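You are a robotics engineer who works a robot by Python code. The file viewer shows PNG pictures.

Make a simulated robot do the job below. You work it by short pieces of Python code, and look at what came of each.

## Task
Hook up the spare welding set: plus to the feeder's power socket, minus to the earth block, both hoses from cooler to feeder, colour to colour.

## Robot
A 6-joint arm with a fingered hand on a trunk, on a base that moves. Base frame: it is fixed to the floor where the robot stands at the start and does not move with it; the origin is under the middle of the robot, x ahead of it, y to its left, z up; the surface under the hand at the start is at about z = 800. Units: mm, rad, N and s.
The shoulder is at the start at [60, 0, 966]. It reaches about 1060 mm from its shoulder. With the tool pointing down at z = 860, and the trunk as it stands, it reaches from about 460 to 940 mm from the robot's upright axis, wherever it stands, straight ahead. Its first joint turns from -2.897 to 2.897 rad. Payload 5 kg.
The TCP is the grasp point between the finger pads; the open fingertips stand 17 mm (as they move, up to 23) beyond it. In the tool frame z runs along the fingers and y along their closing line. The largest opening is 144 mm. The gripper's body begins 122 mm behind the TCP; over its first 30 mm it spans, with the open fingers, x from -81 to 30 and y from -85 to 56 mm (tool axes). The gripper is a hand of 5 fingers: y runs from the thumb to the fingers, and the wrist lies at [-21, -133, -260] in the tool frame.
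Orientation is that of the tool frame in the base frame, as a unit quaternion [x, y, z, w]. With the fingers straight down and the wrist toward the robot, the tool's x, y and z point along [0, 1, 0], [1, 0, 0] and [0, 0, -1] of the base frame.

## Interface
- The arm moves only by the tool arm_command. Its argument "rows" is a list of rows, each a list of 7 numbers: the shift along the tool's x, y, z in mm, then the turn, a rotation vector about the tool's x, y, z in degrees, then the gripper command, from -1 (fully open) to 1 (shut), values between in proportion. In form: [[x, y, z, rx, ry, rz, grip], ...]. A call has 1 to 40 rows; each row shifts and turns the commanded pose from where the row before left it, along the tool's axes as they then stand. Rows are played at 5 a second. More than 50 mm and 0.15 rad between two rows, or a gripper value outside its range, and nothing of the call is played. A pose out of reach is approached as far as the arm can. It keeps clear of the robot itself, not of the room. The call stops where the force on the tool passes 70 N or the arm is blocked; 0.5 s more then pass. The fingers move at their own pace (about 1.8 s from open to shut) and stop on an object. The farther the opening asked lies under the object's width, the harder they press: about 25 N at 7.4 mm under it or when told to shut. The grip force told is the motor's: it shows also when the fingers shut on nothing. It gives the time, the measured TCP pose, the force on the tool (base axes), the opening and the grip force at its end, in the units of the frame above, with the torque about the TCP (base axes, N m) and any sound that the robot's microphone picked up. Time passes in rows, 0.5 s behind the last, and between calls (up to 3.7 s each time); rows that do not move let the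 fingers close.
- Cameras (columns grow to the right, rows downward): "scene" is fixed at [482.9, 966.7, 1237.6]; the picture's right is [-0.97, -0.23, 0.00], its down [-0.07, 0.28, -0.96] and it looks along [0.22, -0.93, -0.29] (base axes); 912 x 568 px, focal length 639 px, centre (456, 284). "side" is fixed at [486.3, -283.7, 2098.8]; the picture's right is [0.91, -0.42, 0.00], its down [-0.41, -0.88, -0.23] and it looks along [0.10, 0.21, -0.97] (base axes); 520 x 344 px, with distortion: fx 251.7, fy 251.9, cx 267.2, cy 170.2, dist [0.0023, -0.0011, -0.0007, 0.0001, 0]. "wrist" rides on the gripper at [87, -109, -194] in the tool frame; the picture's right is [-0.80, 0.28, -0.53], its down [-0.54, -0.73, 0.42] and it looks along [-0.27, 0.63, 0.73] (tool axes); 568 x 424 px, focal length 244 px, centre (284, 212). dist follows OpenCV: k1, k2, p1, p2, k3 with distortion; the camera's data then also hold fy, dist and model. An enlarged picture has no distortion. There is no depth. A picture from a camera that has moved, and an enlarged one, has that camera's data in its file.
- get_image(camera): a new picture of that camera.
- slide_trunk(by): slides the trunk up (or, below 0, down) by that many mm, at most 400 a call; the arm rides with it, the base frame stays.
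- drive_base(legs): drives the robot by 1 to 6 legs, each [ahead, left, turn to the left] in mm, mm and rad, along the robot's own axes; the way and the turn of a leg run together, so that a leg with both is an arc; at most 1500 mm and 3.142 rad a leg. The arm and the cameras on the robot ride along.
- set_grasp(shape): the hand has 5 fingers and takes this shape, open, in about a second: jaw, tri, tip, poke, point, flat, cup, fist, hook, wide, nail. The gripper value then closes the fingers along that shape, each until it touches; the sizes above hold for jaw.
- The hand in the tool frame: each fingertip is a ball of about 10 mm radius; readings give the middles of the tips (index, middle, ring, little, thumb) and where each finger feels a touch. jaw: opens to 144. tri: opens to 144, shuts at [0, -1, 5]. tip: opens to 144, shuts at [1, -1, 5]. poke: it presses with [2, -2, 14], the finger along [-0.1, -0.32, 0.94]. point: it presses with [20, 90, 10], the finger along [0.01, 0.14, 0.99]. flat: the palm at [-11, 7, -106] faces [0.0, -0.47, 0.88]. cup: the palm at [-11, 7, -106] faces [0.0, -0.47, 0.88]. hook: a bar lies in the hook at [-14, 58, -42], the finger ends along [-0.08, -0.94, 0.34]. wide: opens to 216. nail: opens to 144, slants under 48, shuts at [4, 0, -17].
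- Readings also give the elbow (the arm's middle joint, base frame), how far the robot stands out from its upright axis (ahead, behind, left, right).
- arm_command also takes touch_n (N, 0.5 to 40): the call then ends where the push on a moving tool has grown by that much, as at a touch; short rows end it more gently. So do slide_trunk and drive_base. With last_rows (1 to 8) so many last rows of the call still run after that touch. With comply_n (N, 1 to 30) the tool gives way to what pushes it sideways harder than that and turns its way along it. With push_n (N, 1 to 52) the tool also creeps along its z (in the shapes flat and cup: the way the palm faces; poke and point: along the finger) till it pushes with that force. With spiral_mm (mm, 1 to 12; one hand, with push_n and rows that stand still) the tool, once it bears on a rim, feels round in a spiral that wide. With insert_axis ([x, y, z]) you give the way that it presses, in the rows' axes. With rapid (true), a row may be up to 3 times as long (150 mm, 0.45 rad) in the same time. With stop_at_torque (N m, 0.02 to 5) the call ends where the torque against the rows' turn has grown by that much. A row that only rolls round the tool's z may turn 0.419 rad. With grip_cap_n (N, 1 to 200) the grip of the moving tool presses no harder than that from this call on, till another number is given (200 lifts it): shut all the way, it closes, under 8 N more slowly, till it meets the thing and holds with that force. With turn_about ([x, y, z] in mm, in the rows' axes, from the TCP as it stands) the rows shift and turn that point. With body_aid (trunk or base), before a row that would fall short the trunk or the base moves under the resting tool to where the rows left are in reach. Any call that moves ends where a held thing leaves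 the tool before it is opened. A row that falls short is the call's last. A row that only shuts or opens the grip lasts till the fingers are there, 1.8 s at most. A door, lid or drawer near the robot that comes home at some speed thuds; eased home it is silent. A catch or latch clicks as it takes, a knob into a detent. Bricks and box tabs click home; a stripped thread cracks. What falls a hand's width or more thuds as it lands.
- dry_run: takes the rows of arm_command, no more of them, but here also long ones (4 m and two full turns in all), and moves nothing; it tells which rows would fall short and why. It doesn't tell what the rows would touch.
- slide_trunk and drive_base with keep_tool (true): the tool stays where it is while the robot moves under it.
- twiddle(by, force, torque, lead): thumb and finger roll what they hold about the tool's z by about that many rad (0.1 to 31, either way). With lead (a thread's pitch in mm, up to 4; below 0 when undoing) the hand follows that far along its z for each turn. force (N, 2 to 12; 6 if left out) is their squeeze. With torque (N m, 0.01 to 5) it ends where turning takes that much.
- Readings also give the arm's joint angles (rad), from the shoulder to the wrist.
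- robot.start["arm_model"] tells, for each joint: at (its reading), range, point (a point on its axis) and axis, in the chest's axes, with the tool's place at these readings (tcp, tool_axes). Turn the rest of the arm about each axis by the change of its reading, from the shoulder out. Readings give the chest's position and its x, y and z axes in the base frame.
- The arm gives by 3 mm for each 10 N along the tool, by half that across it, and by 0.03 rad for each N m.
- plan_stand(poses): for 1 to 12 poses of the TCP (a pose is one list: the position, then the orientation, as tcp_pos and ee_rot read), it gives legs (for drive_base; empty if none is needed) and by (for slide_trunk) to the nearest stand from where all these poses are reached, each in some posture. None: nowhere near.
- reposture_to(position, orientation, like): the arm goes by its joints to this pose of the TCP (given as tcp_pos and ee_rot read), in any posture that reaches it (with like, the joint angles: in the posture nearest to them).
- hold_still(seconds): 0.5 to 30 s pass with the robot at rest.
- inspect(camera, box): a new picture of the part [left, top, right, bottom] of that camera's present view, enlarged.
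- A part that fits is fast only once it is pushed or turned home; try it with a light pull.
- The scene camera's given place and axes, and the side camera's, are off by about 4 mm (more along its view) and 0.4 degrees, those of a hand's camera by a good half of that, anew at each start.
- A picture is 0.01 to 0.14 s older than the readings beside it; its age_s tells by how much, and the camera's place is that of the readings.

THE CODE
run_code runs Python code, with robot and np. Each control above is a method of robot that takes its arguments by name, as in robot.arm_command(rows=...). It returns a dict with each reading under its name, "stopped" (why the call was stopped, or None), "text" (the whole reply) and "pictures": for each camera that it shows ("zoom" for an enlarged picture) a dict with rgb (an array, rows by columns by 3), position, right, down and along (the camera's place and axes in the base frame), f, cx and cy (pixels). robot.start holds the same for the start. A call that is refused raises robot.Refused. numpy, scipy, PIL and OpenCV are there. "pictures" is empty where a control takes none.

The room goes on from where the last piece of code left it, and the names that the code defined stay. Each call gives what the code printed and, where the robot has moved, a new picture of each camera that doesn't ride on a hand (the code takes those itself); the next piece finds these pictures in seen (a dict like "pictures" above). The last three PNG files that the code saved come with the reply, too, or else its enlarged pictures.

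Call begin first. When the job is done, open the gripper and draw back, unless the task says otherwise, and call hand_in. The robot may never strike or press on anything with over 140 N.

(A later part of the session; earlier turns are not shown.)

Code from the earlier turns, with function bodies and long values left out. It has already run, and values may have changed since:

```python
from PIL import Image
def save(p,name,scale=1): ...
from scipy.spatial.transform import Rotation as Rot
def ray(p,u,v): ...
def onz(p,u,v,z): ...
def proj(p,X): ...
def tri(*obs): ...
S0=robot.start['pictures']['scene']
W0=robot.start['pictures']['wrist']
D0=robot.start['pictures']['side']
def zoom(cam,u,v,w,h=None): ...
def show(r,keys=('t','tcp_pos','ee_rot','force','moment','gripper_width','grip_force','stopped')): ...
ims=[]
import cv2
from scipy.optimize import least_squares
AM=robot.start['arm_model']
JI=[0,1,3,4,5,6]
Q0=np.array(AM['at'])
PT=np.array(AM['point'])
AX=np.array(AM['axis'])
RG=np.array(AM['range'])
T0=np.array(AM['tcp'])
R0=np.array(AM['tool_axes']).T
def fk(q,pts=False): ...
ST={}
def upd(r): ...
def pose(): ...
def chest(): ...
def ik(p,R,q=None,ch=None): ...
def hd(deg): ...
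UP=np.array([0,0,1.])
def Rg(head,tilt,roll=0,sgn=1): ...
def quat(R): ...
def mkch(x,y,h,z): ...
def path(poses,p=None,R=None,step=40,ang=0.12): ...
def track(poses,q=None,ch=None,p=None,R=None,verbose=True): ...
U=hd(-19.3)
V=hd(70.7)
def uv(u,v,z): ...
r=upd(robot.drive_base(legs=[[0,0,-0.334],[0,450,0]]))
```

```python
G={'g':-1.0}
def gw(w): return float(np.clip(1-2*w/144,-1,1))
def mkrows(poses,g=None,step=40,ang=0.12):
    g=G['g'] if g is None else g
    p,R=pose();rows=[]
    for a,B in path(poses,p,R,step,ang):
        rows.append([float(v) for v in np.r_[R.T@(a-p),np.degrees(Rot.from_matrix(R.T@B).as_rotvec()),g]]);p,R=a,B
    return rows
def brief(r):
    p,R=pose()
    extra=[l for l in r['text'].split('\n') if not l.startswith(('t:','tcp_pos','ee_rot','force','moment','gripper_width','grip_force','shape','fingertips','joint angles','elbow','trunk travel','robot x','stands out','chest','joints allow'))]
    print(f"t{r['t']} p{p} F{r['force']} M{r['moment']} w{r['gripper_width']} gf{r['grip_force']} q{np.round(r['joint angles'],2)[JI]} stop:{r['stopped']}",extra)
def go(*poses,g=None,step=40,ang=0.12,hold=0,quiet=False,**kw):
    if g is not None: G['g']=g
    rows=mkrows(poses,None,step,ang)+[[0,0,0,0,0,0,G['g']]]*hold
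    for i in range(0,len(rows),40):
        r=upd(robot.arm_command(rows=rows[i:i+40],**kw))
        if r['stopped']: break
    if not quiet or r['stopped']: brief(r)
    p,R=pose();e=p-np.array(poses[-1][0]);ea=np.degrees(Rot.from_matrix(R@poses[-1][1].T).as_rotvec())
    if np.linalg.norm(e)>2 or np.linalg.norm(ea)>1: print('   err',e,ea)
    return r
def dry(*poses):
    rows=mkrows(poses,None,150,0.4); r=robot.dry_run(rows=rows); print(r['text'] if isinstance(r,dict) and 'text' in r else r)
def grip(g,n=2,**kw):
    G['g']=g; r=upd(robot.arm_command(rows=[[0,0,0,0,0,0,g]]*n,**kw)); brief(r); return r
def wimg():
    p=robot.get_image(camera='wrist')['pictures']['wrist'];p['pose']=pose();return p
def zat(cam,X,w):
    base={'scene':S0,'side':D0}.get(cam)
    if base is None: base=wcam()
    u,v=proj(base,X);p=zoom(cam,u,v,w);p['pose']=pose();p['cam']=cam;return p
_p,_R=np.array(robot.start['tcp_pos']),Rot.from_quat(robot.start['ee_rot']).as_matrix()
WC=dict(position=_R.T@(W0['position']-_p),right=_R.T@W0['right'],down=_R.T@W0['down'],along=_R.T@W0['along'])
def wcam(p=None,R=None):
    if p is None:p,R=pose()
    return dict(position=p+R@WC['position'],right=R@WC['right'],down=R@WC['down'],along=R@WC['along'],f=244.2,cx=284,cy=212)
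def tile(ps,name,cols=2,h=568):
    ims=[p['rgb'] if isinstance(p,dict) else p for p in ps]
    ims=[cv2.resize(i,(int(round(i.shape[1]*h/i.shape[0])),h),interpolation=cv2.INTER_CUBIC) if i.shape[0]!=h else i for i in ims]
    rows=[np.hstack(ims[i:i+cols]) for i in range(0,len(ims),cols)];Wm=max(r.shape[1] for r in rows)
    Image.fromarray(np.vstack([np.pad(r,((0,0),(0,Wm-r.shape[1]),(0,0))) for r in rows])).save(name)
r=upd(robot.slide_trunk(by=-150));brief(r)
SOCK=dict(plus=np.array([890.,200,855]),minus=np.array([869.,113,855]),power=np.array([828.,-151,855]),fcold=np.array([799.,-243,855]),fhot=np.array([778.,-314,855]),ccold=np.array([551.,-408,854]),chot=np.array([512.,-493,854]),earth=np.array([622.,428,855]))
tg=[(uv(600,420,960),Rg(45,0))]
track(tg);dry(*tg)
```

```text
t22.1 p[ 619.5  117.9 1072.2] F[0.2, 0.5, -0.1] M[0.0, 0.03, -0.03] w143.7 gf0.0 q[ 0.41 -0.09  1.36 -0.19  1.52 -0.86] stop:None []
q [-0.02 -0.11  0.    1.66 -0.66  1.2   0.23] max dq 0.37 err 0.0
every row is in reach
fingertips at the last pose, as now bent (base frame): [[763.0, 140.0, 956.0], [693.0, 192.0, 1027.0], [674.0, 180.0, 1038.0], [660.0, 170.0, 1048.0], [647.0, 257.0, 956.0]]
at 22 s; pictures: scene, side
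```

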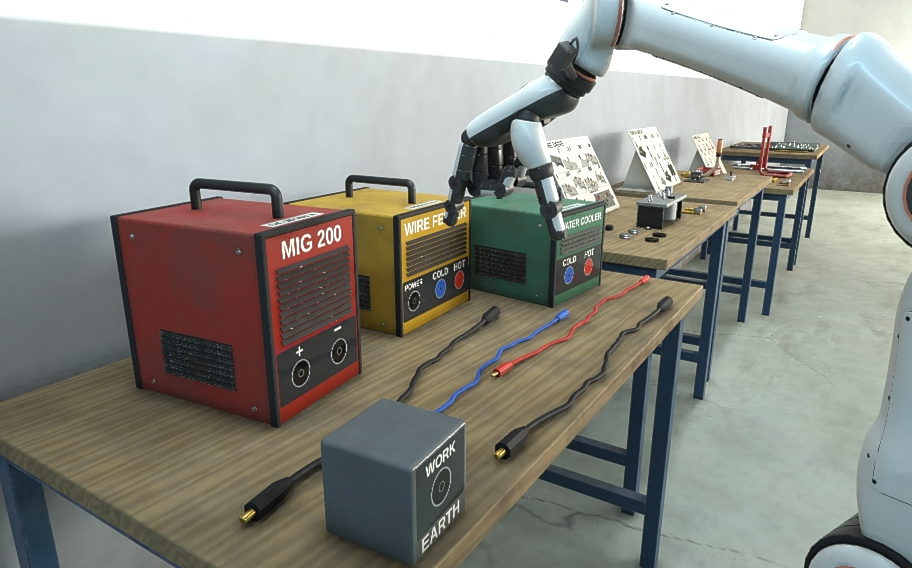

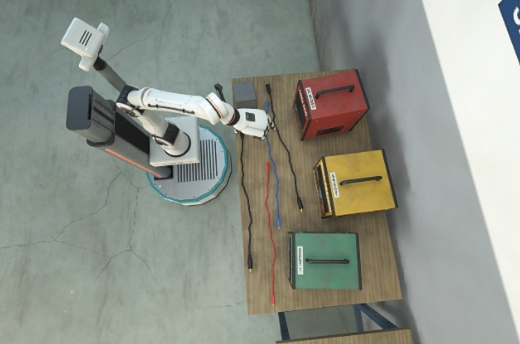

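```python
OBS=[]
def look(names,w=95):
    out=[]
    for n in names:
        u,v=proj(wcam(),SOCK[n])
        if (SOCK[n]-wcam()['position'])@wcam()['along']<50 or not(20<u<548 and 20<v<404): continue
        p=zat('wrist',SOCK[n],w);p['name']=n;OBS.append(p);out.append(p)
    return out
ims=[]
ims+=look(['plus','minus'])
go((uv(600,420,940),Rg(45,0)),g=gw(50)); ims+=look(['plus','minus']); f1=wimg()
go((uv(640,430,900),Rg(20,25))); ims+=look(['plus','minus']); f2=wimg()
go((uv(690,430,880),Rg(-12,30))); ims+=look(['plus','minus']); f3=wimg()
tile(ims,'a.png',cols=4,h=340); tile([f1,f2,f3],'b.png',cols=3,h=424)
print(ims[0]['rgb'].shape,ims[0]['f'])
```

```text
t23.6 p[707.1 197.5 940.1] F[0.7, 0.4, -0.1] M[-0.02, 0.01, 0.0] w62.7 gf5.8 q[-0.02 -0.11  1.7  -0.66  1.15  0.27] stop:None []
   err [ 2.   -0.59  0.1 ] [-0.26  0.02 -0.23]
t25.7 p[744.5 194.6 900.1] F[0.2, 0.1, 0.4] M[0.03, -0.01, 0.0] w48.8 gf0.0 q[-0.   -0.16  1.93 -0.61  0.79  1.06] stop:None []
t27.3 p[793.3 176.8 880.6] F[-0.4, -0.2, 0.3] M[0.03, 0.01, 0.01] w48.8 gf0.0 q[-0.2   0.09  1.75 -1.16  1.2   1.84] stop:None []
(424, 568, 3) 1460.2
at 27 s; pictures: scene, side, a.png, b.png
```

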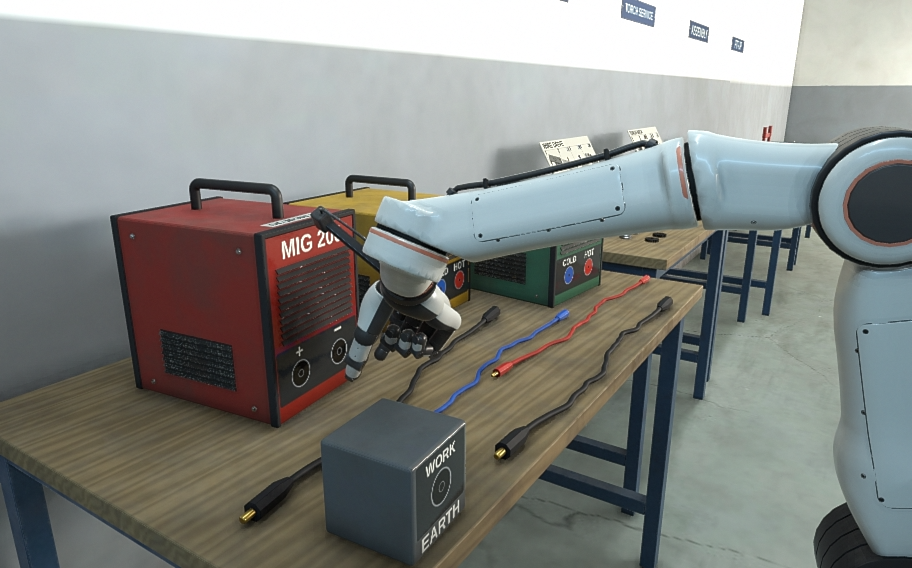

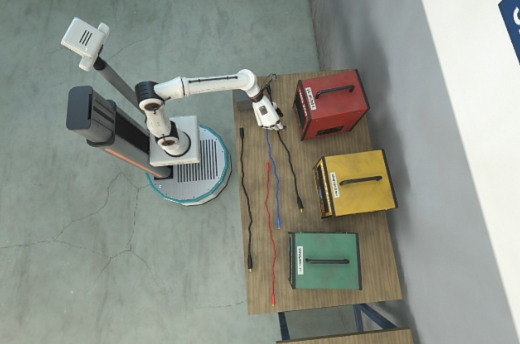

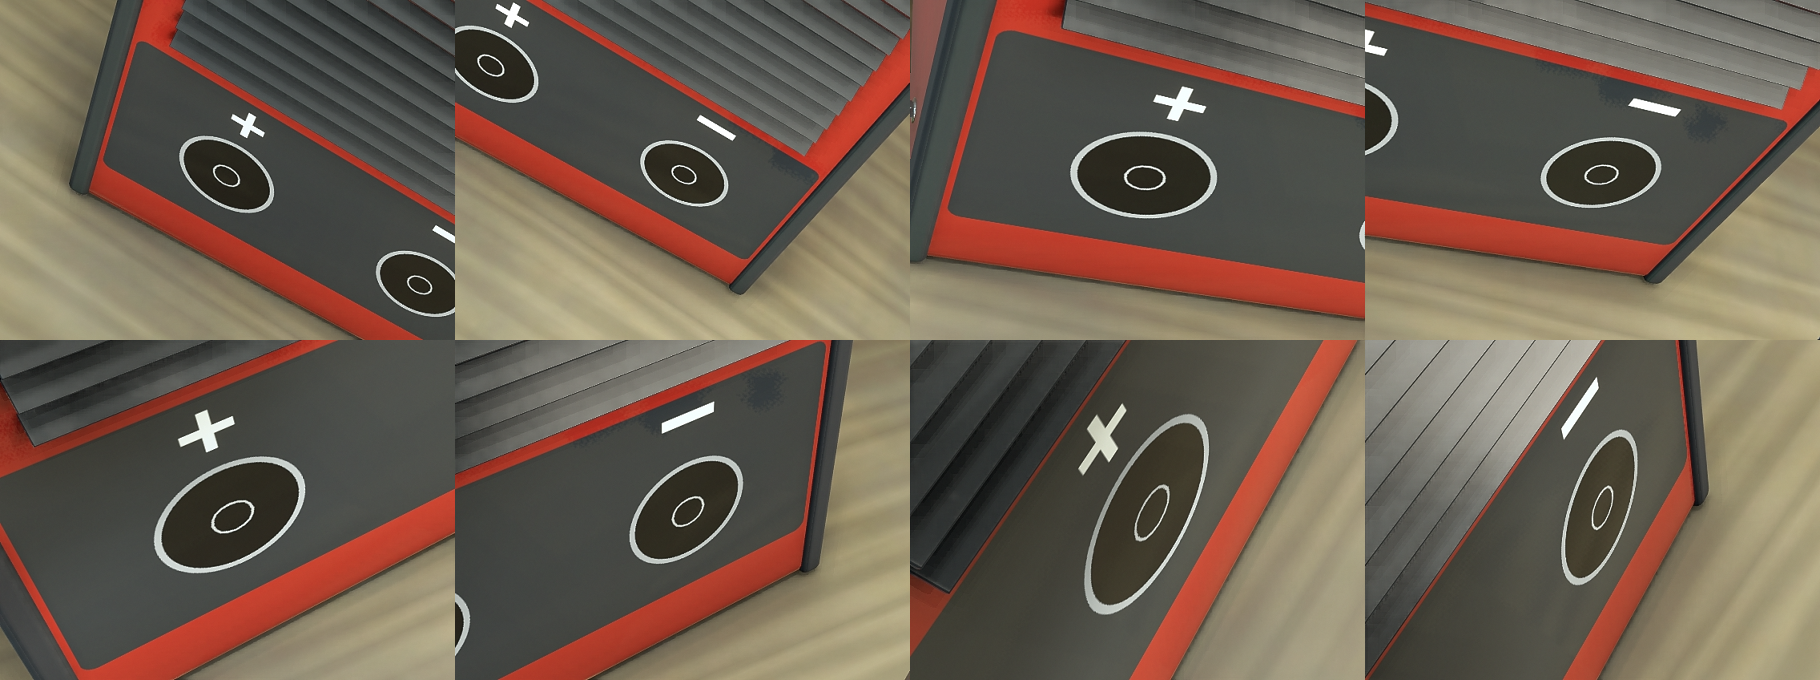

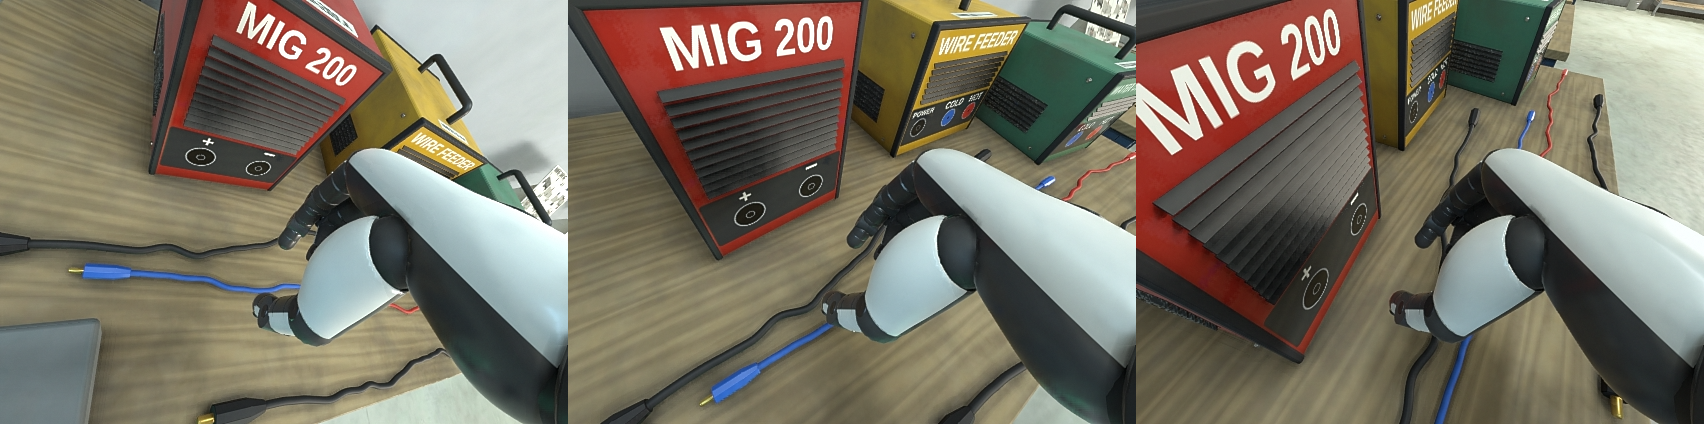

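```python
def rings(p):
    g=p['rgb'].min(axis=2).astype(np.float32)
    g=cv2.GaussianBlur(g,(0,0),0.7)
    th=cv2.morphologyEx(g,cv2.MORPH_TOPHAT,cv2.getStructuringElement(cv2.MORPH_ELLIPSE,(21,21)))
    m=(th>35).astype(np.uint8);n,L,s,c=cv2.connectedComponentsWithStats(m,connectivity=8);out=[]
    for i in range(1,n):
        if s[i,4]<20: continue
        ys,xs=np.nonzero(L==i);P=np.c_[xs,ys].astype(np.float32)+0.5
        (cx,cy),(a,b),t=cv2.fitEllipse(P)
        if not np.isfinite([a,b]).all() or min(a,b)<4 or max(a,b)>500: continue
        t_=np.radians(t);d=P-[cx,cy];x=d@[np.cos(t_),np.sin(t_)];y=d@[-np.sin(t_),np.cos(t_)]
        rr=np.hypot(x/(a/2),y/(b/2));an=np.arctan2(y/b,x/a)
        cov=len(np.unique((an/(2*np.pi)*16+8).astype(int)))
        if rr.std()<0.16 and cov>=13: out.append((cx,cy,a,b,t,rr.std()))
    return out
def ringc(p,X):
    e=proj(p,X);rs=rings(p);sc=p['f']/((X-p['position'])@p['along'])
    rs=[r for r in rs if np.hypot(r[0]-e[0],r[1]-e[1])<16*sc*1.3 and max(r[2:4])<20*sc]
    if not rs: return None
    r=min(rs,key=lambda r:np.hypot(r[0]-e[0],r[1]-e[1]));return np.array(r[:2]),max(r[2:4])/sc
look(['power','fcold','fhot'])
go((uv(620,330,920),Rg(-10,25))); look(list(SOCK))
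go((uv(640,250,900),Rg(20,25))); look(list(SOCK))
go((uv(560,250,960),Rg(70,0))); look(list(SOCK))
go((uv(560,500,1000),Rg(70,0))); look(list(SOCK))
for p in OBS:
    c=ringc(p,SOCK[p['name']]);p['c']=None if c is None else c[0];print(p['name'],c,proj(p,SOCK[p['name']]))
```

```text
t28.6 p[693.8 107.9 919. ] F[0.5, 0.2, 0.3] M[0.05, 0.0, 0.01] w48.8 gf0.2 q[ 0.02 -0.12  1.85 -1.    1.15  1.48] stop:None []
t30.0 p[687.   23.9 898.1] F[0.9, 0.2, -1.3] M[0.02, -0.02, 0.01] w48.8 gf0.1 q[ 0.42 -0.04  1.82 -0.13  0.71  0.41] stop:None []
t32.3 p[610.4  50.7 962.6] F[-0.4, -0.7, -0.2] M[-0.01, -0.07, 0.0] w48.8 gf0.1 q[ 0.54 -0.07  1.61  0.02  1.23 -0.96] stop:None []
   err [-0.76 -0.16  2.6 ] [-0.28 -0.2   0.21]
t34.1 p[ 695.6  287.2 1000. ] F[-0.2, -0.4, 1.2] M[-0.01, 0.05, -0.02] w48.8 gf0.1 q[-0.09 -0.2   1.64 -0.42  1.24 -0.22] stop:None []
plus (array([282.72, 219.25]), np.float64(11.921361836189018)) [279.37 219.62]
minus (array([285.84, 217.9 ]), np.float64(11.269847798623218)) [279.43 219.28]
plus (array([293.35, 221.84]), np.float64(11.492367400465252)) [281.18 213.72]
minus (array([295.16, 217.92]), np.float64(10.898009602933623)) [281.13 213.1 ]
plus (array([290.5 , 220.52]), np.float64(11.609441502349464)) [285.49 207.78]
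minus (array([290.92, 214.07]), np.float64(10.916063814542298)) [283.78 207.71]
plus (array([302.17, 215.65]), np.float64(11.998402100001865)) [290.83 195.92]
minus (array([296.46, 209.41]), np.float64(10.909199864922826)) [288.1  200.49]
power (array([290.59, 208.3 ]), np.float64(11.573474324674962)) [285.12 205.47]
fcold (array([288.56, 209.71]), np.float64(8.180642491959551)) [284.88 206.01]
fhot None [284.46 206.42]
plus (array([246.67, 238.77]), np.float64(16.06517201573359)) [243.1  219.67]
minus (array([286.85, 224.8 ]), np.float64(12.462192100253416)) [282.23 218.07]
power (array([285.59, 218.04]), np.float64(10.958686735910677)) [280.36 217.88]
fcold (array([283.13, 218.84]), np.float64(7.96376777947223)) [279.72 217.71]
fhot (array([287.5 , 218.32]), np.float64(7.999713517016211)) [279.48 217.88]
ccold None [277.88 216.58]
chot None [277.25 216.96]
minus (array([290.46, 219.42]), np.float64(13.747177657038577)) [288.65 211.14]
power (array([285.47, 215.73]), np.float64(10.95216636159855)) [278.12 213.89]
fcold (array([280.94, 216.01]), np.float64(8.005843367188833)) [276.02 213.94]
fhot (array([286.03, 216.51]), np.float64(8.172429660069472)) [275.27 213.62]
ccold (array([280.73, 213.29]), np.float64(8.798228020798547)) [269.06 211.82]
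chot None [268.3  212.09]
plus (array([283.03, 216.77]), np.float64(13.247133718160226)) [284.17 210.69]
minus (array([288.09, 215.8 ]), np.float64(11.8322922888189)) [284.42 210.7 ]
power None [283.7  210.15]
fcold None [283.68 209.65]
fhot None [283.51 209.24]
ccold None [282.45 207.51]
chot None [281.72 206.88]
plus (array([286.78, 218.88]), np.float64(10.893166992797015)) [281.12 218.95]
minus None [280.9  217.67]
power None [279.03 214.76]
fcold None [279.01 214.15]
fhot None [278.28 213.28]
ccold None [278.63 210.67]
chot None [277.69 283.52]
earth None [289.54 222.07]
at 34 s; pictures: scene, side, 081_zoom.png, 082_zoom.png, 083_zoom.png
```

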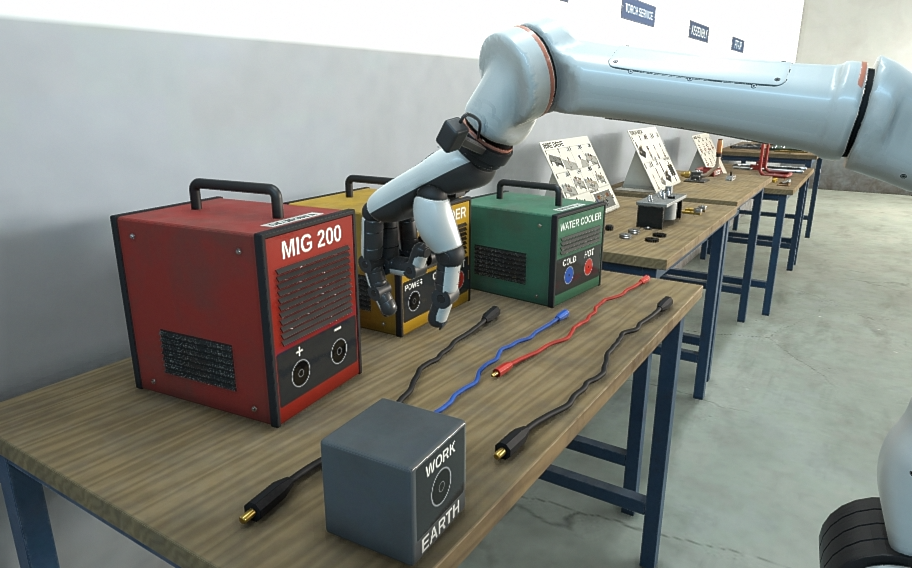

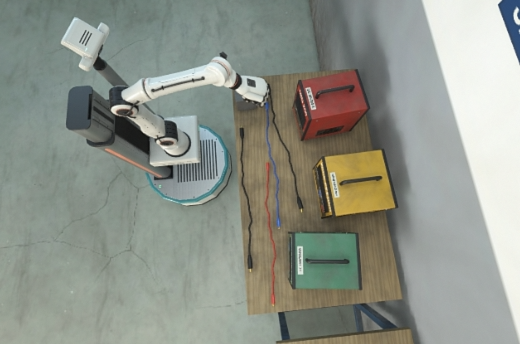

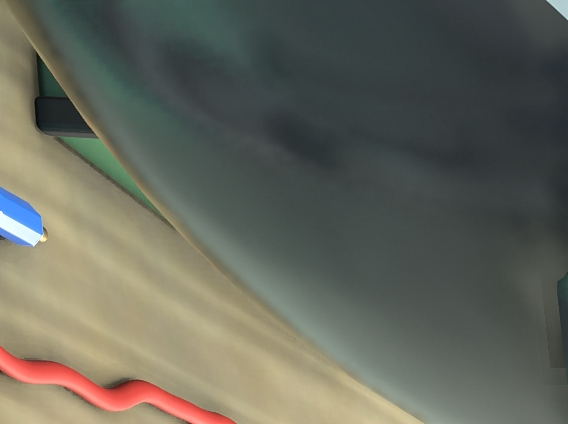

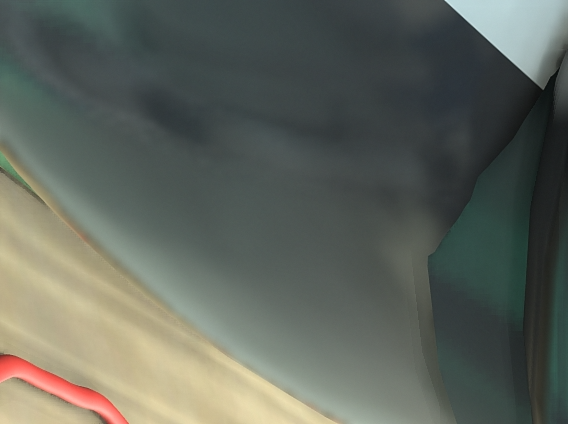

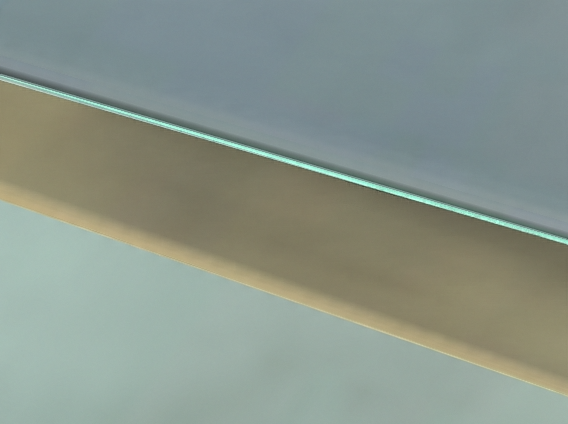

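```python
sc=[]
for n in SOCK:
    p=zat('scene',SOCK[n],150);p['name']=n;c=ringc(p,SOCK[n]);p['c']=None if c is None else c[0];print(n,c,proj(p,SOCK[n]));OBS.append(p)
    im=p['rgb'].copy()
    if c is not None: cv2.drawMarker(im,tuple(int(v) for v in c[0]),(0,255,0),cv2.MARKER_CROSS,8)
    sc.append(im[184:384,356:556])
tile(sc,'a.png',cols=4,h=400)
CAL={'wrist':np.zeros(6),'scene':np.zeros(6),'side':np.zeros(6)}
def cal(p,c=None):
    c=CAL[p['cam']] if c is None else c
    B=np.c_[p['right'],p['down'],p['along']];B2=B@Rot.from_rotvec(np.radians(c[3:])).as_matrix()
    q=dict(p);q.update(position=p['position']+B@c[:3],right=B2[:,0],down=B2[:,1],along=B2[:,2]);return q
def bundle(verbose=True):
    ob=[p for p in OBS if p.get('c') is not None];names=list(SOCK);cams=['wrist','scene','side']
    x0=np.r_[np.concatenate([SOCK[n] for n in names]),np.concatenate([CAL[c] for c in cams])];N=3*len(names)
    def f(x,full=True):
        res=[]
        for p in ob:
            i=names.index(p['name']);X=x[3*i:3*i+3];j=cams.index(p['cam']);q=cal(p,x[N+6*j:N+6*j+6])
            res.append((proj(q,X)-p['c'])*((X-q['position'])@q['along'])/q['f']/0.3)
        if not full: return np.array(res)*0.3
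        pr=[x[N:N+3]/2.3,x[N+3:N+6]/0.25,x[N+6:N+9]/4.5,x[N+9:N+12]/0.4,x[N+12:N+15]/4.5,x[N+15:N+18]/0.4,(x[:N]-x0[:N])/30]
        return np.concatenate(res+pr)
    s=least_squares(f,x0,loss='soft_l1')
    for i,n in enumerate(names): SOCK[n]=s.x[3*i:3*i+3]
    for j,c in enumerate(cams): CAL[c]=s.x[N+6*j:N+6*j+6]
    res=f(s.x,False)
    if verbose:
        for n in names: print(n,SOCK[n],[(p['cam'][:2],round(float(np.hypot(*r)),1)) for p,r in zip(ob,res) if p['name']==n])
        print(CAL)
bundle()
```

```text
plus (array([460.21, 291.21]), np.float64(11.06503777869595)) [456.14 284.05]
minus (array([460.51, 288.89]), np.float64(10.942356849544524)) [455.92 284.05]
power (array([463.13, 287.54]), np.float64(10.867371861415057)) [455.82 284.01]
fcold None [455.91 284.03]
fhot None [455.93 283.79]
ccold (array([464.57, 288.32]), np.float64(7.5615965189306795)) [455.79 284.23]
chot (array([464.88, 290.85]), np.float64(7.522010408776809)) [455.79 284.2 ]
earth (array([448.14, 265.2 ]), np.float64(11.188480436245236)) [456.12 284.11]
plus [888.65 201.81 856.69] [('wr', 0.5), ('wr', 1.6), ('wr', 0.2), ('wr', 0.2), ('wr', 0.4), ('wr', 1.9), ('wr', 1.5), ('sc', 0.1)]
minus [868.54 114.04 856.7 ] [('wr', 0.9), ('wr', 1.5), ('wr', 0.1), ('wr', 0.0), ('wr', 0.5), ('wr', 0.1), ('wr', 1.6), ('sc', 0.1)]
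power [ 829.16 -151.81  855.56] [('wr', 0.5), ('wr', 0.2), ('wr', 0.1), ('sc', 0.3)]
fcold [ 801.19 -244.5   854.42] [('wr', 0.3), ('wr', 0.2), ('wr', 0.1)]
fhot [ 778.85 -317.24  854.2 ] [('wr', 0.0), ('wr', 0.0)]
ccold [ 552.86 -405.6   857.2 ] [('wr', 0.1), ('sc', 0.1)]
chot [ 514.32 -493.33  855.43] [('sc', 0.0)]
earth [624.19 424.04 861.51] [('sc', 0.0)]
{'wrist': array([-0.77, -2.93,  0.11, -0.14, -0.18, -0.21]), 'scene': array([ 0.91, -5.58,  4.04, -0.13, -0.21, -0.41]), 'side': array([0., 0., 0., 0., 0., 0.])}
at 34 s; pictures: a.png
```

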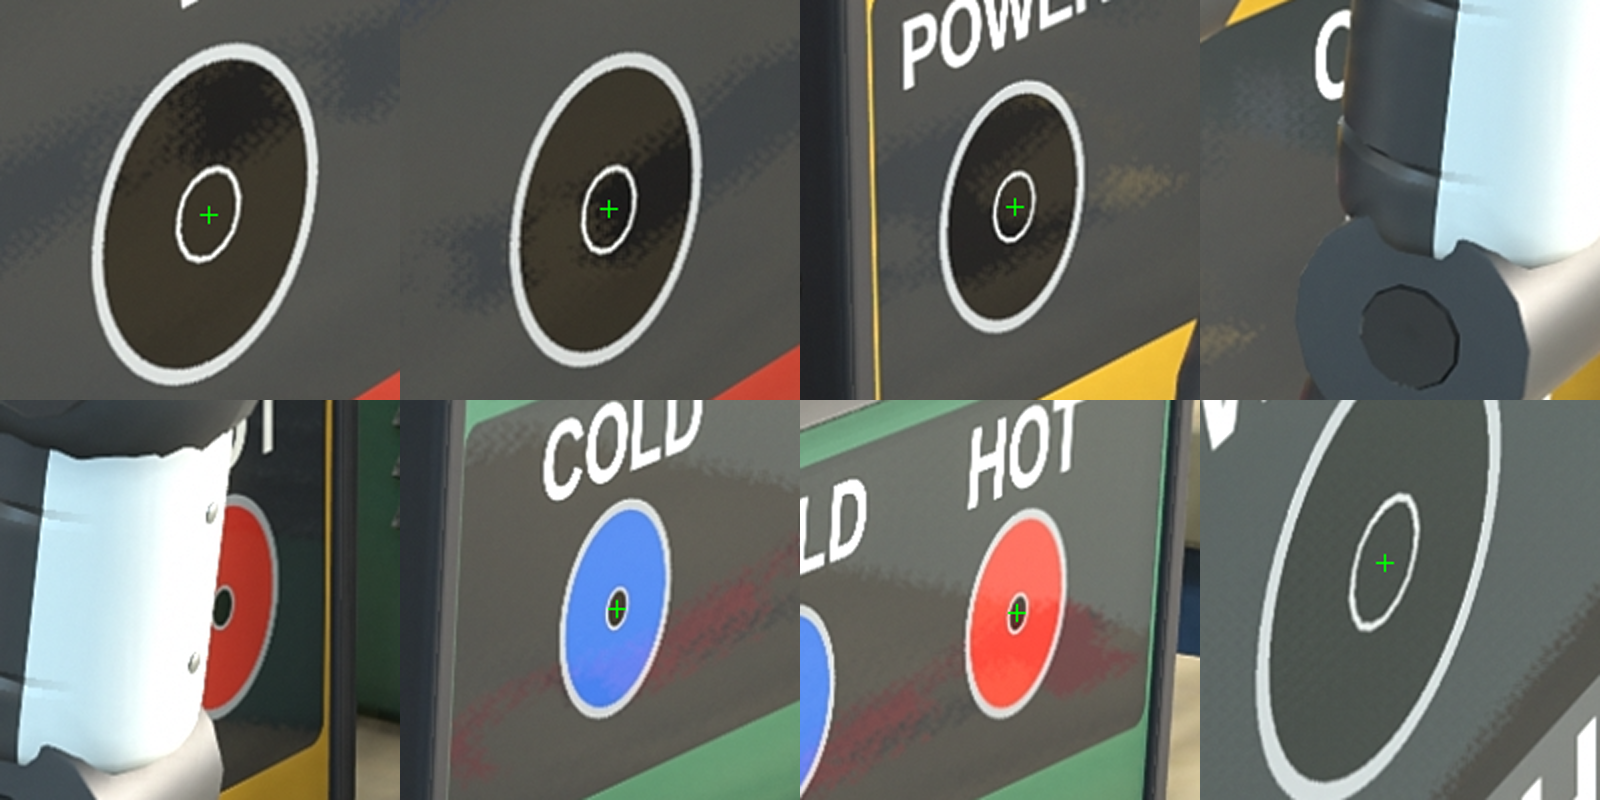

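```python
def zc(cam,X,w): return cal(zat(cam,np.array(X,float),w))
def grid(p,step=50):
    im=p['rgb'].copy() if isinstance(p,dict) else p.copy()
    for x in range(0,im.shape[1],step):
        cv2.line(im,(x,0),(x,6),(255,255,0),1)
        if x%100==0: cv2.putText(im,str(x),(x+2,18),cv2.FONT_HERSHEY_SIMPLEX,0.4,(255,255,0),1)
    for y in range(0,im.shape[0],step):
        cv2.line(im,(0,y),(6,y),(255,255,0),1)
        if y%100==0: cv2.putText(im,str(y),(8,y+4),cv2.FONT_HERSHEY_SIMPLEX,0.4,(255,255,0),1)
    return im
go((np.array([800,400,1000.]),Rg(78,30)),(np.array([820,412,900.]),Rg(78,30)),g=gw(46),hold=2)
a=zc('wrist',[820,422,812],110);b=zc('scene',[820,422,812],130)
save(a,'a.png',2);save(b,'b.png')
```

```text
t36.3 p[818.9 412.2 901.1] F[-0.2, 0.5, -0.3] M[-0.02, 0.01, -0.04] w45.7 gf0.1 q[-0.1   0.06  1.74  0.42  0.89 -0.43] stop:None ['mean force: [0.78, 0.09, -0.55]']
at 36 s; pictures: scene, side, a.png, b.png
```

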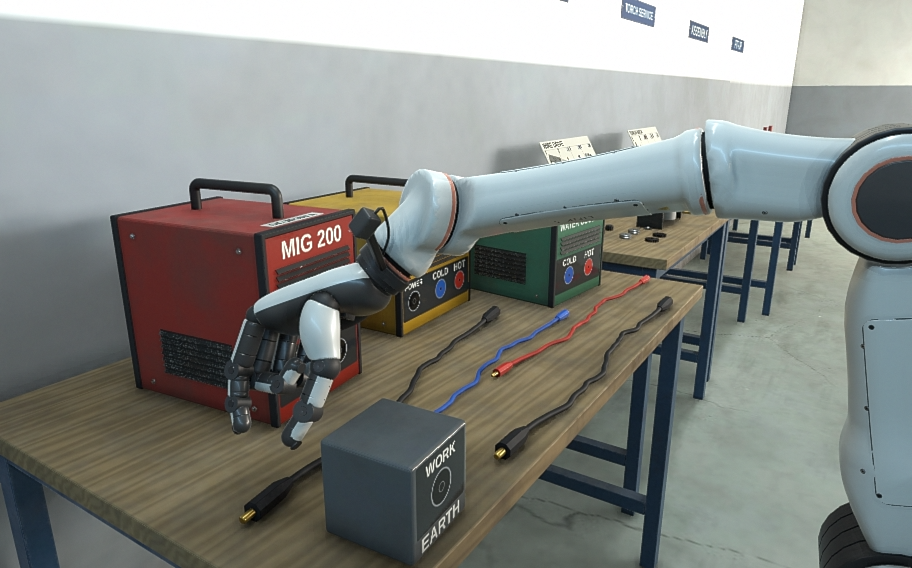

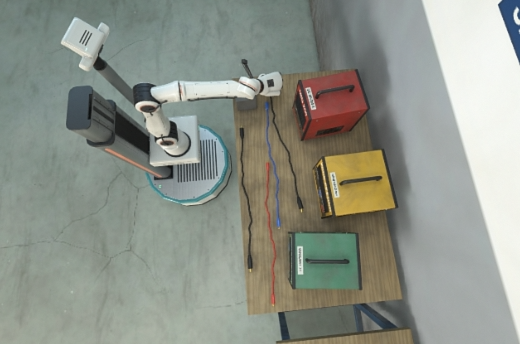

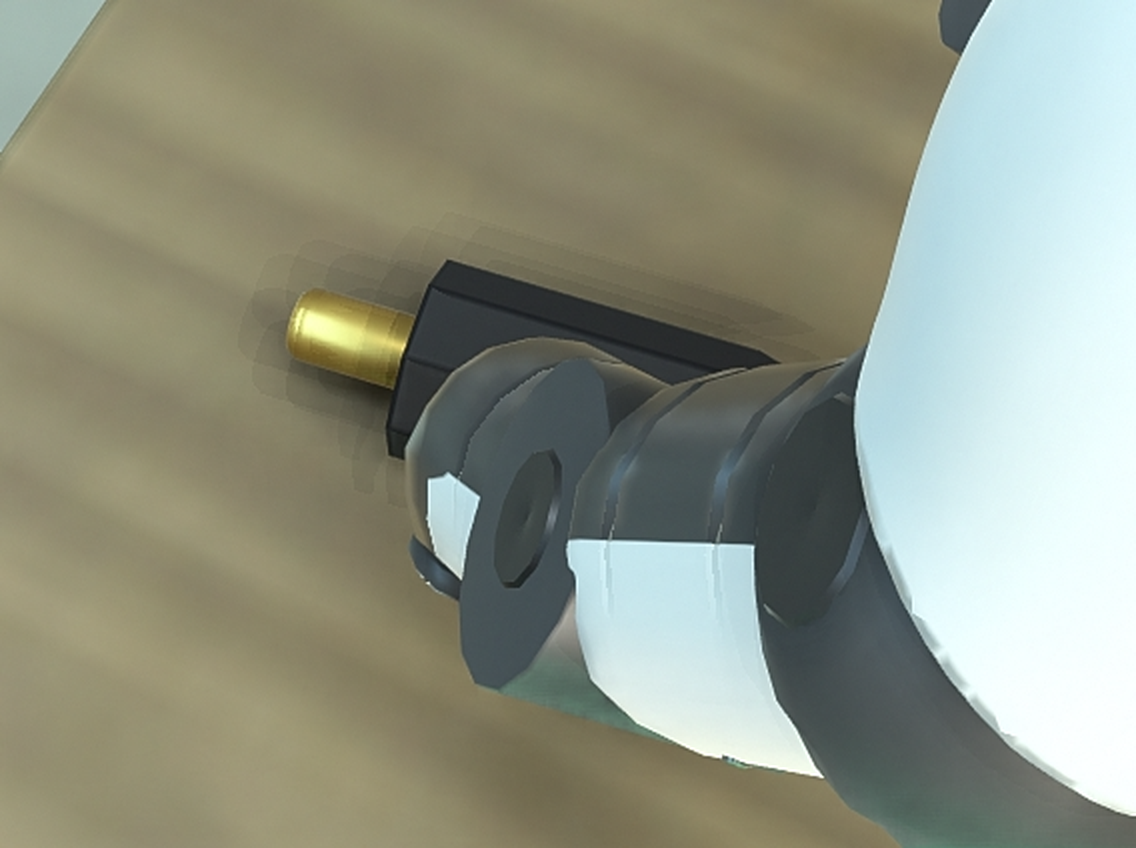

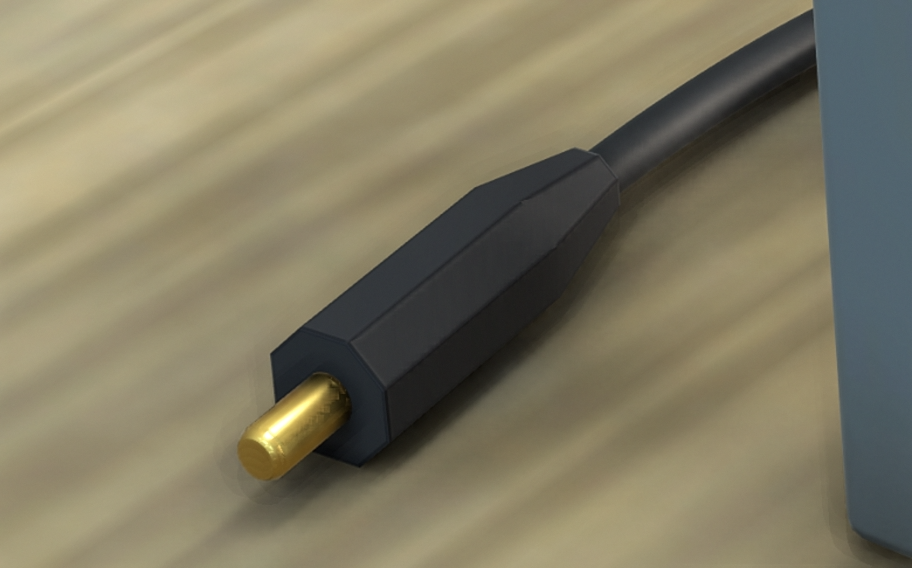

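```python
def pframe(h,pit=0,rol=0):
    return Rot.from_euler('ZYX',[h,-pit,rol],degrees=True).as_matrix()  # x along plug, y left, z up
def octv(W,k):
    a=np.radians(22.5+45*k);r=W/2/np.cos(np.pi/8);return np.array([0,r*np.cos(a),r*np.sin(a)])  # k=0 left-upper,1 left-top,2 right-top,3 right-upper,...,7 left-lower
def f(x):
    P=x[:3];Rm=pframe(x[3]);W,L1,L2,Wb,Lp=x[4:];ex=np.array([1.,0,0])
    o=[(b,octv(W,2),303,328),(b,octv(W,1),349,340),(b,octv(W,0),386,389),(b,octv(W,7),389,443),(b,octv(W,6),361,466),(b,octv(W,3),271,354),
       (b,octv(W,2)-L1*ex,476,187),(b,octv(W,1)-L1*ex,523,201),(b,octv(W,0)-L1*ex,556,248),(b,octv(Wb,2)-L2*ex,577,148),(b,octv(Wb,1)-L2*ex,597,153),(b,Lp*ex,254,459),
       (a,octv(W,2),215,143.5),(a,octv(W,1),204,178.5),(a,octv(W,3),224,130.5),(a,octv(W,0),194,213),(a,octv(W,7),195,227),(a,octv(W,3)-L1*ex,381,176)]
    return np.concatenate([proj(p,P+Rm@q)-[u,v] for p,q,u,v in o])
s=least_squares(f,[826,443,811,78,22,42,62,12,18]);print(s.x,np.round(s.fun,1))
```

```text
[829.48 442.66 808.66  78.84  22.26  40.22  62.35  10.94  16.08] [-5.8 -2.6 -4.4  1.3 -4.   0.5 -2.  -1.7 -4.  -0.  -3.2 -3.2 -3.1 -1.5 -4.2 -1.1 -1.4 -2.4 -0.7 -0.4  1.5  1.4 -1.5 -1.8  2.2  7.7 -0.2  8.6  3.1  7.1  1.3
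 10.3  2.1  9.9  2.4  8.3]
at 36 s; pictures: none, as the robot has not moved
```

```python
BLK=dict(W=22.,L1=40.,L2=62.,Wb=11.,Lp=16.,rp=4.5)
PPo=np.array([0.7,-0.5,5.0])
def tcp(pp,R): return (np.array(pp,float)-R@PPo,R)
def pp(): 
    p,R=pose();return p+R@PPo
fA=(onz(a,215,143.5,822)+onz(a,204,178.5,822))/2;print(fA,onz(a,381,176,815.5)-onz(a,224,130.5,815.5))
hA=78.8;gp=fA-26*hd(hA);R=Rg(hA,30)
go(tcp([*gp[:2],850],R),hold=1)
r=go(tcp([*gp[:2],822],R),touch_n=4,step=10)
a=zc('wrist',[*gp[:2],812],130);b=zc('scene',[*gp[:2],850],300)
print(pp(),r['fingertips']);tile([a,b],'a.png')
```

```text
[830.55 442.99 822.  ] [ -7.44 -39.48   0.  ]
t37.1 p[825.8 414.  851.6] F[-0.6, -0.5, 0.3] M[0.0, -0.01, -0.02] w45.7 gf0.0 q[-0.1   0.1   1.81  0.56  0.78 -0.54] stop:None []
   err [ 0.42 -0.34 -2.38] [ 0.16 -0.64  0.03]
t38.8 p[826.1 415.6 827.5] F[0.0, 0.0, 0.4] M[0.0, -0.04, 0.04] w45.7 gf0.1 q[-0.1   0.12  1.85  0.6   0.74 -0.58] stop:None []
   err [0.72 1.26 1.52] [-0.11  0.04  0.12]
[826.2  418.74 823.51] [[-0.1, 32.8, 6.7], [-11.5, -5.8, -67.6], [-35.7, -10.1, -79.4], [-52.2, -12.2, -87.1], [0.8, -34.8, 4.2]]
at 39 s; pictures: scene, side, a.png
```

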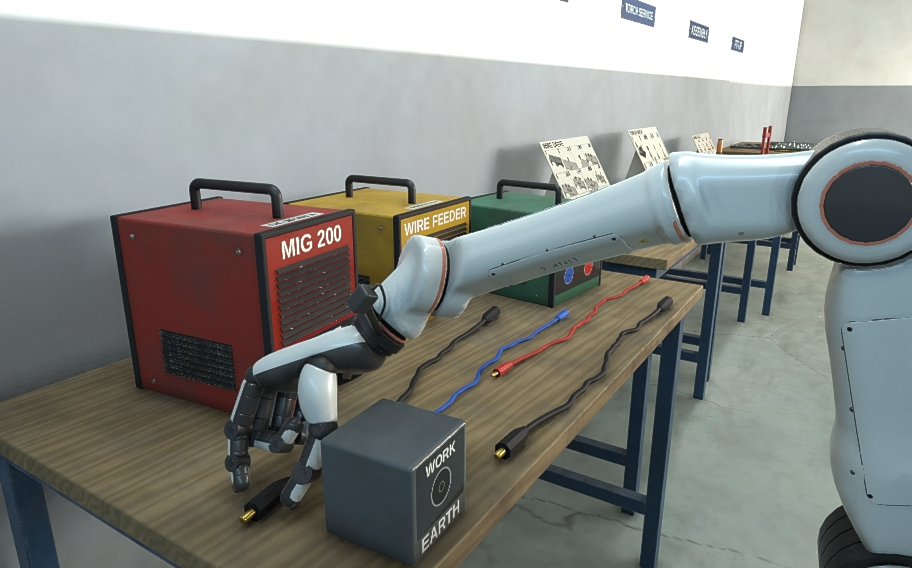

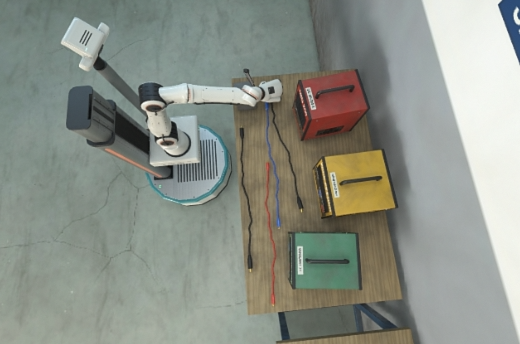

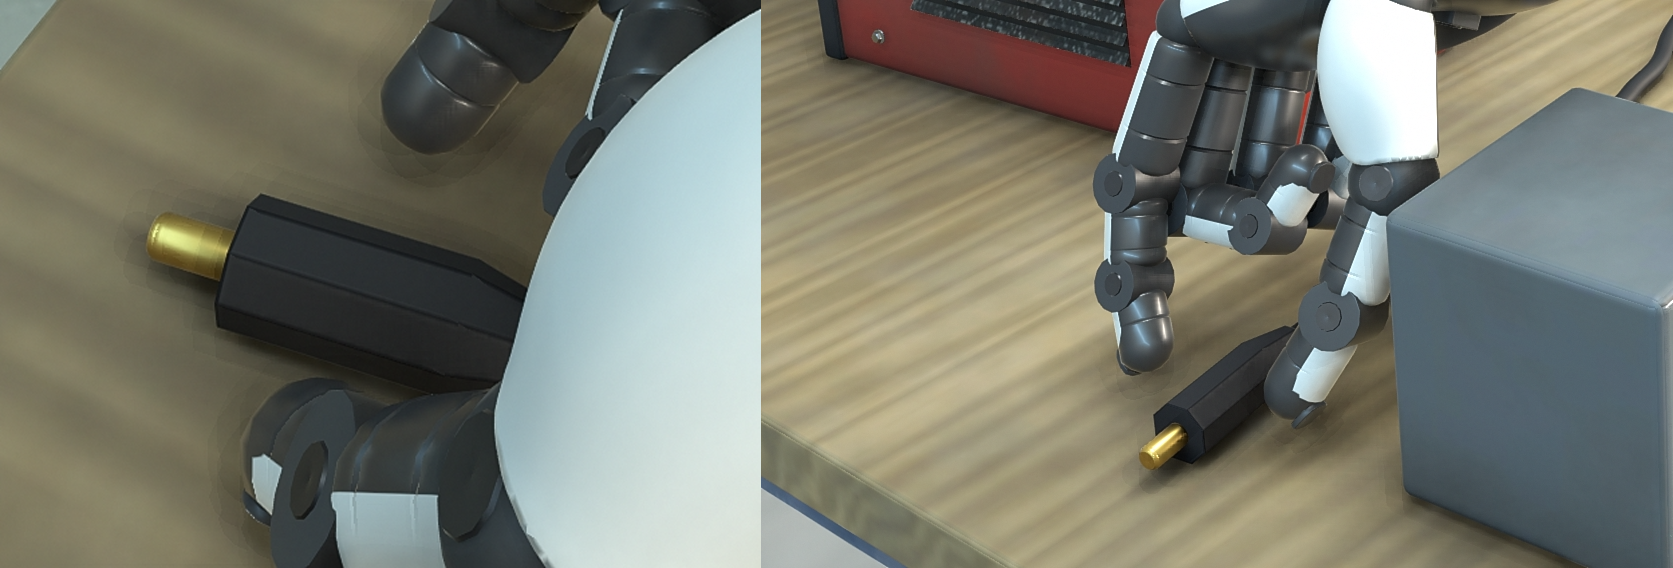

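```python
def rel(d,n=1,hold=0,quiet=False,**kw):
    p,R=pose();d=np.array(d,float)
    rows=[[float(v) for v in np.r_[R.T@d/n,0,0,0,G['g']]]]*n+[[0,0,0,0,0,0,G['g']]]*hold
    r=upd(robot.arm_command(rows=rows,**kw))
    if not quiet: brief(r)
    return r
grip(gw(34))
r=rel([0,0,-20],n=12,touch_n=3);print(pp(),r['fingertips'])
a=zc('wrist',[*gp[:2],812],130);b=zc('scene',[*gp[:2],820],150)
tile([a,b],'a.png')
```

```text
t40.2 p[826.1 415.6 827.5] F[-0.4, -0.2, 0.2] M[0.02, 0.0, -0.01] w33.4 gf0.1 q[-0.1   0.12  1.85  0.6   0.74 -0.57] stop:None ['mean force: [0.07, 0.12, -0.1]']
t42.4 p[826.2 414.  819. ] F[0.2, 0.2, 0.4] M[0.0, 0.05, -0.02] w33.7 gf0.1 q[-0.1   0.12  1.86  0.63  0.72 -0.6 ] stop:stopped in row 9: the force on the tool changed by as much as was asked; the commanded pose now lies on the row's line, as far along as the tool got ['touch: [-, -, -, -, [-8.6, -30.9, 15.9]]', "stopped in row 9: the force on the tool changed by as much as was asked; the commanded pose now lies on the row's line, as far along as the tool got"]
[826.3  417.14 815.01] [[-0.2, 26.7, 5.8], [-11.5, -5.8, -67.6], [-35.7, -10.1, -79.4], [-52.2, -12.2, -87.1], [0.5, -28.6, 4.1]]
at 42 s; pictures: scene, side, a.png
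```

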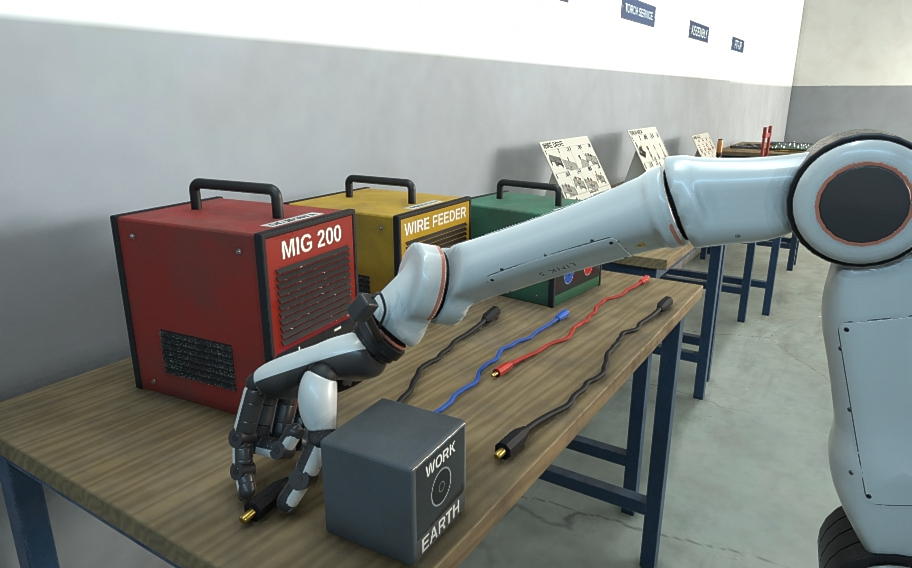

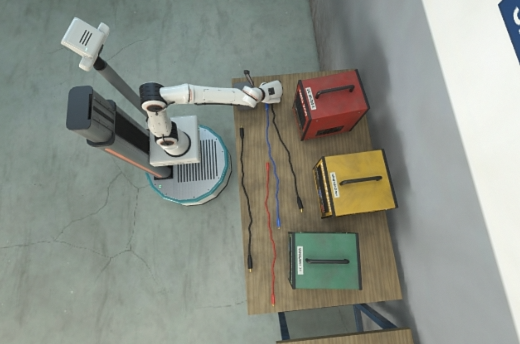

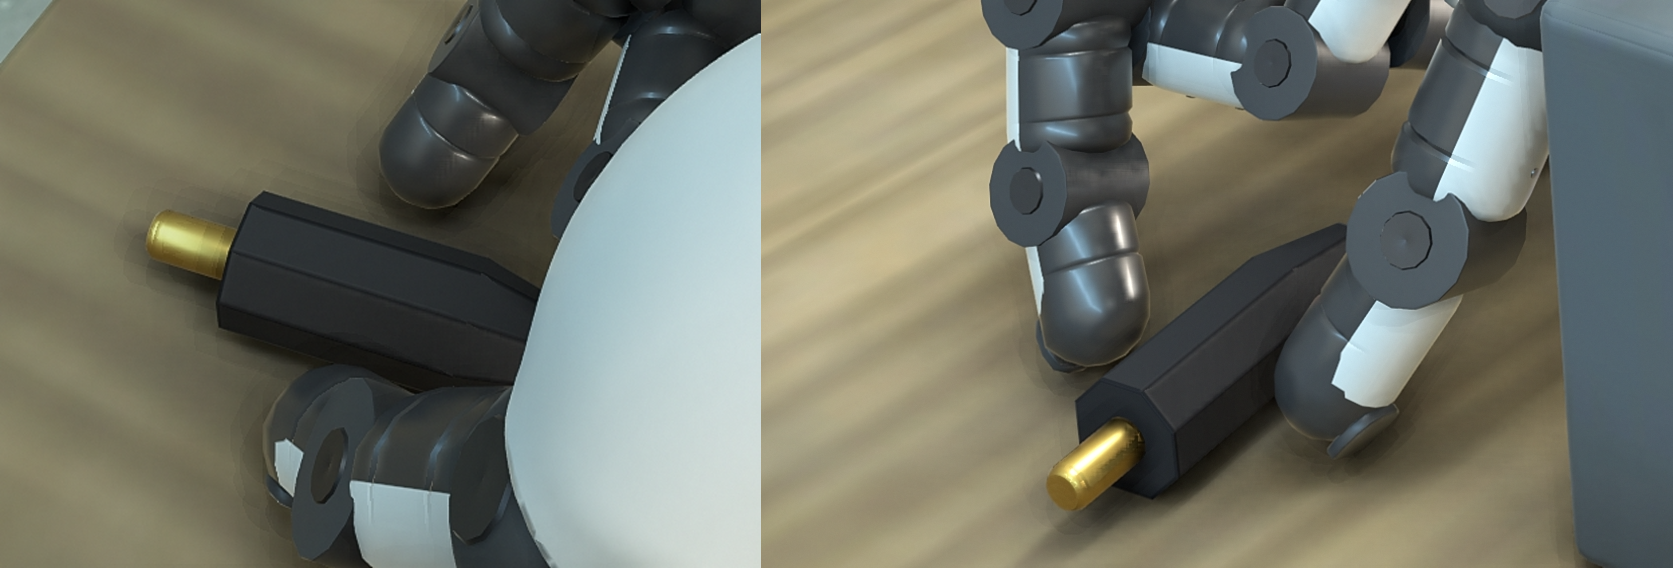

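```python
r=grip(1.0,n=4);print(r['fingertips'])
a1=zc('wrist',pp(),130);b1=zc('scene',pp(),150)
r=rel([0,0,45],n=5,hold=2);print(r['fingertips'])
a2=zc('wrist',pp(),130);b2=zc('scene',pp(),150)
tile([a1,b1,a2,b2],'a.png')
```

```text
t44.9 p[824.8 417.1 818.6] F[-1.2, 0.9, -0.4] M[-0.01, -0.01, 0.0] w17.2 gf10.5 q[-0.1   0.12  1.86  0.63  0.72 -0.6 ] stop:None ['mean force: [-0.28, 0.33, 0.4]', 'touch: [[0.8, 9.7, 6.0], -, -, -, [0.0, -13.4, 3.6]]']
[[0.4, 17.0, 6.3], [-11.8, -1.9, -82.5], [-35.1, -6.8, -92.9], [-51.5, -8.6, -99.4], [0.1, -20.7, 4.0]]
t46.8 p[826.5 415.5 864.1] F[-0.4, 1.2, 0.0] M[0.02, 0.0, 0.03] w15.7 gf24.5 q[-0.1   0.09  1.78  0.49  0.82 -0.48] stop:None ['mean force: [0.01, 0.02, -0.95]', 'touch: [[8.4, 10.1, 6.0], -, -, -, [2.2, -11.7, 4.0]]']
[[9.9, 14.7, 5.8], [-11.8, -1.9, -82.5], [-36.0, -6.6, -92.9], [-52.9, -7.3, -99.9], [-1.3, -19.8, 4.1]]
at 47 s; pictures: scene, side, a.png
```

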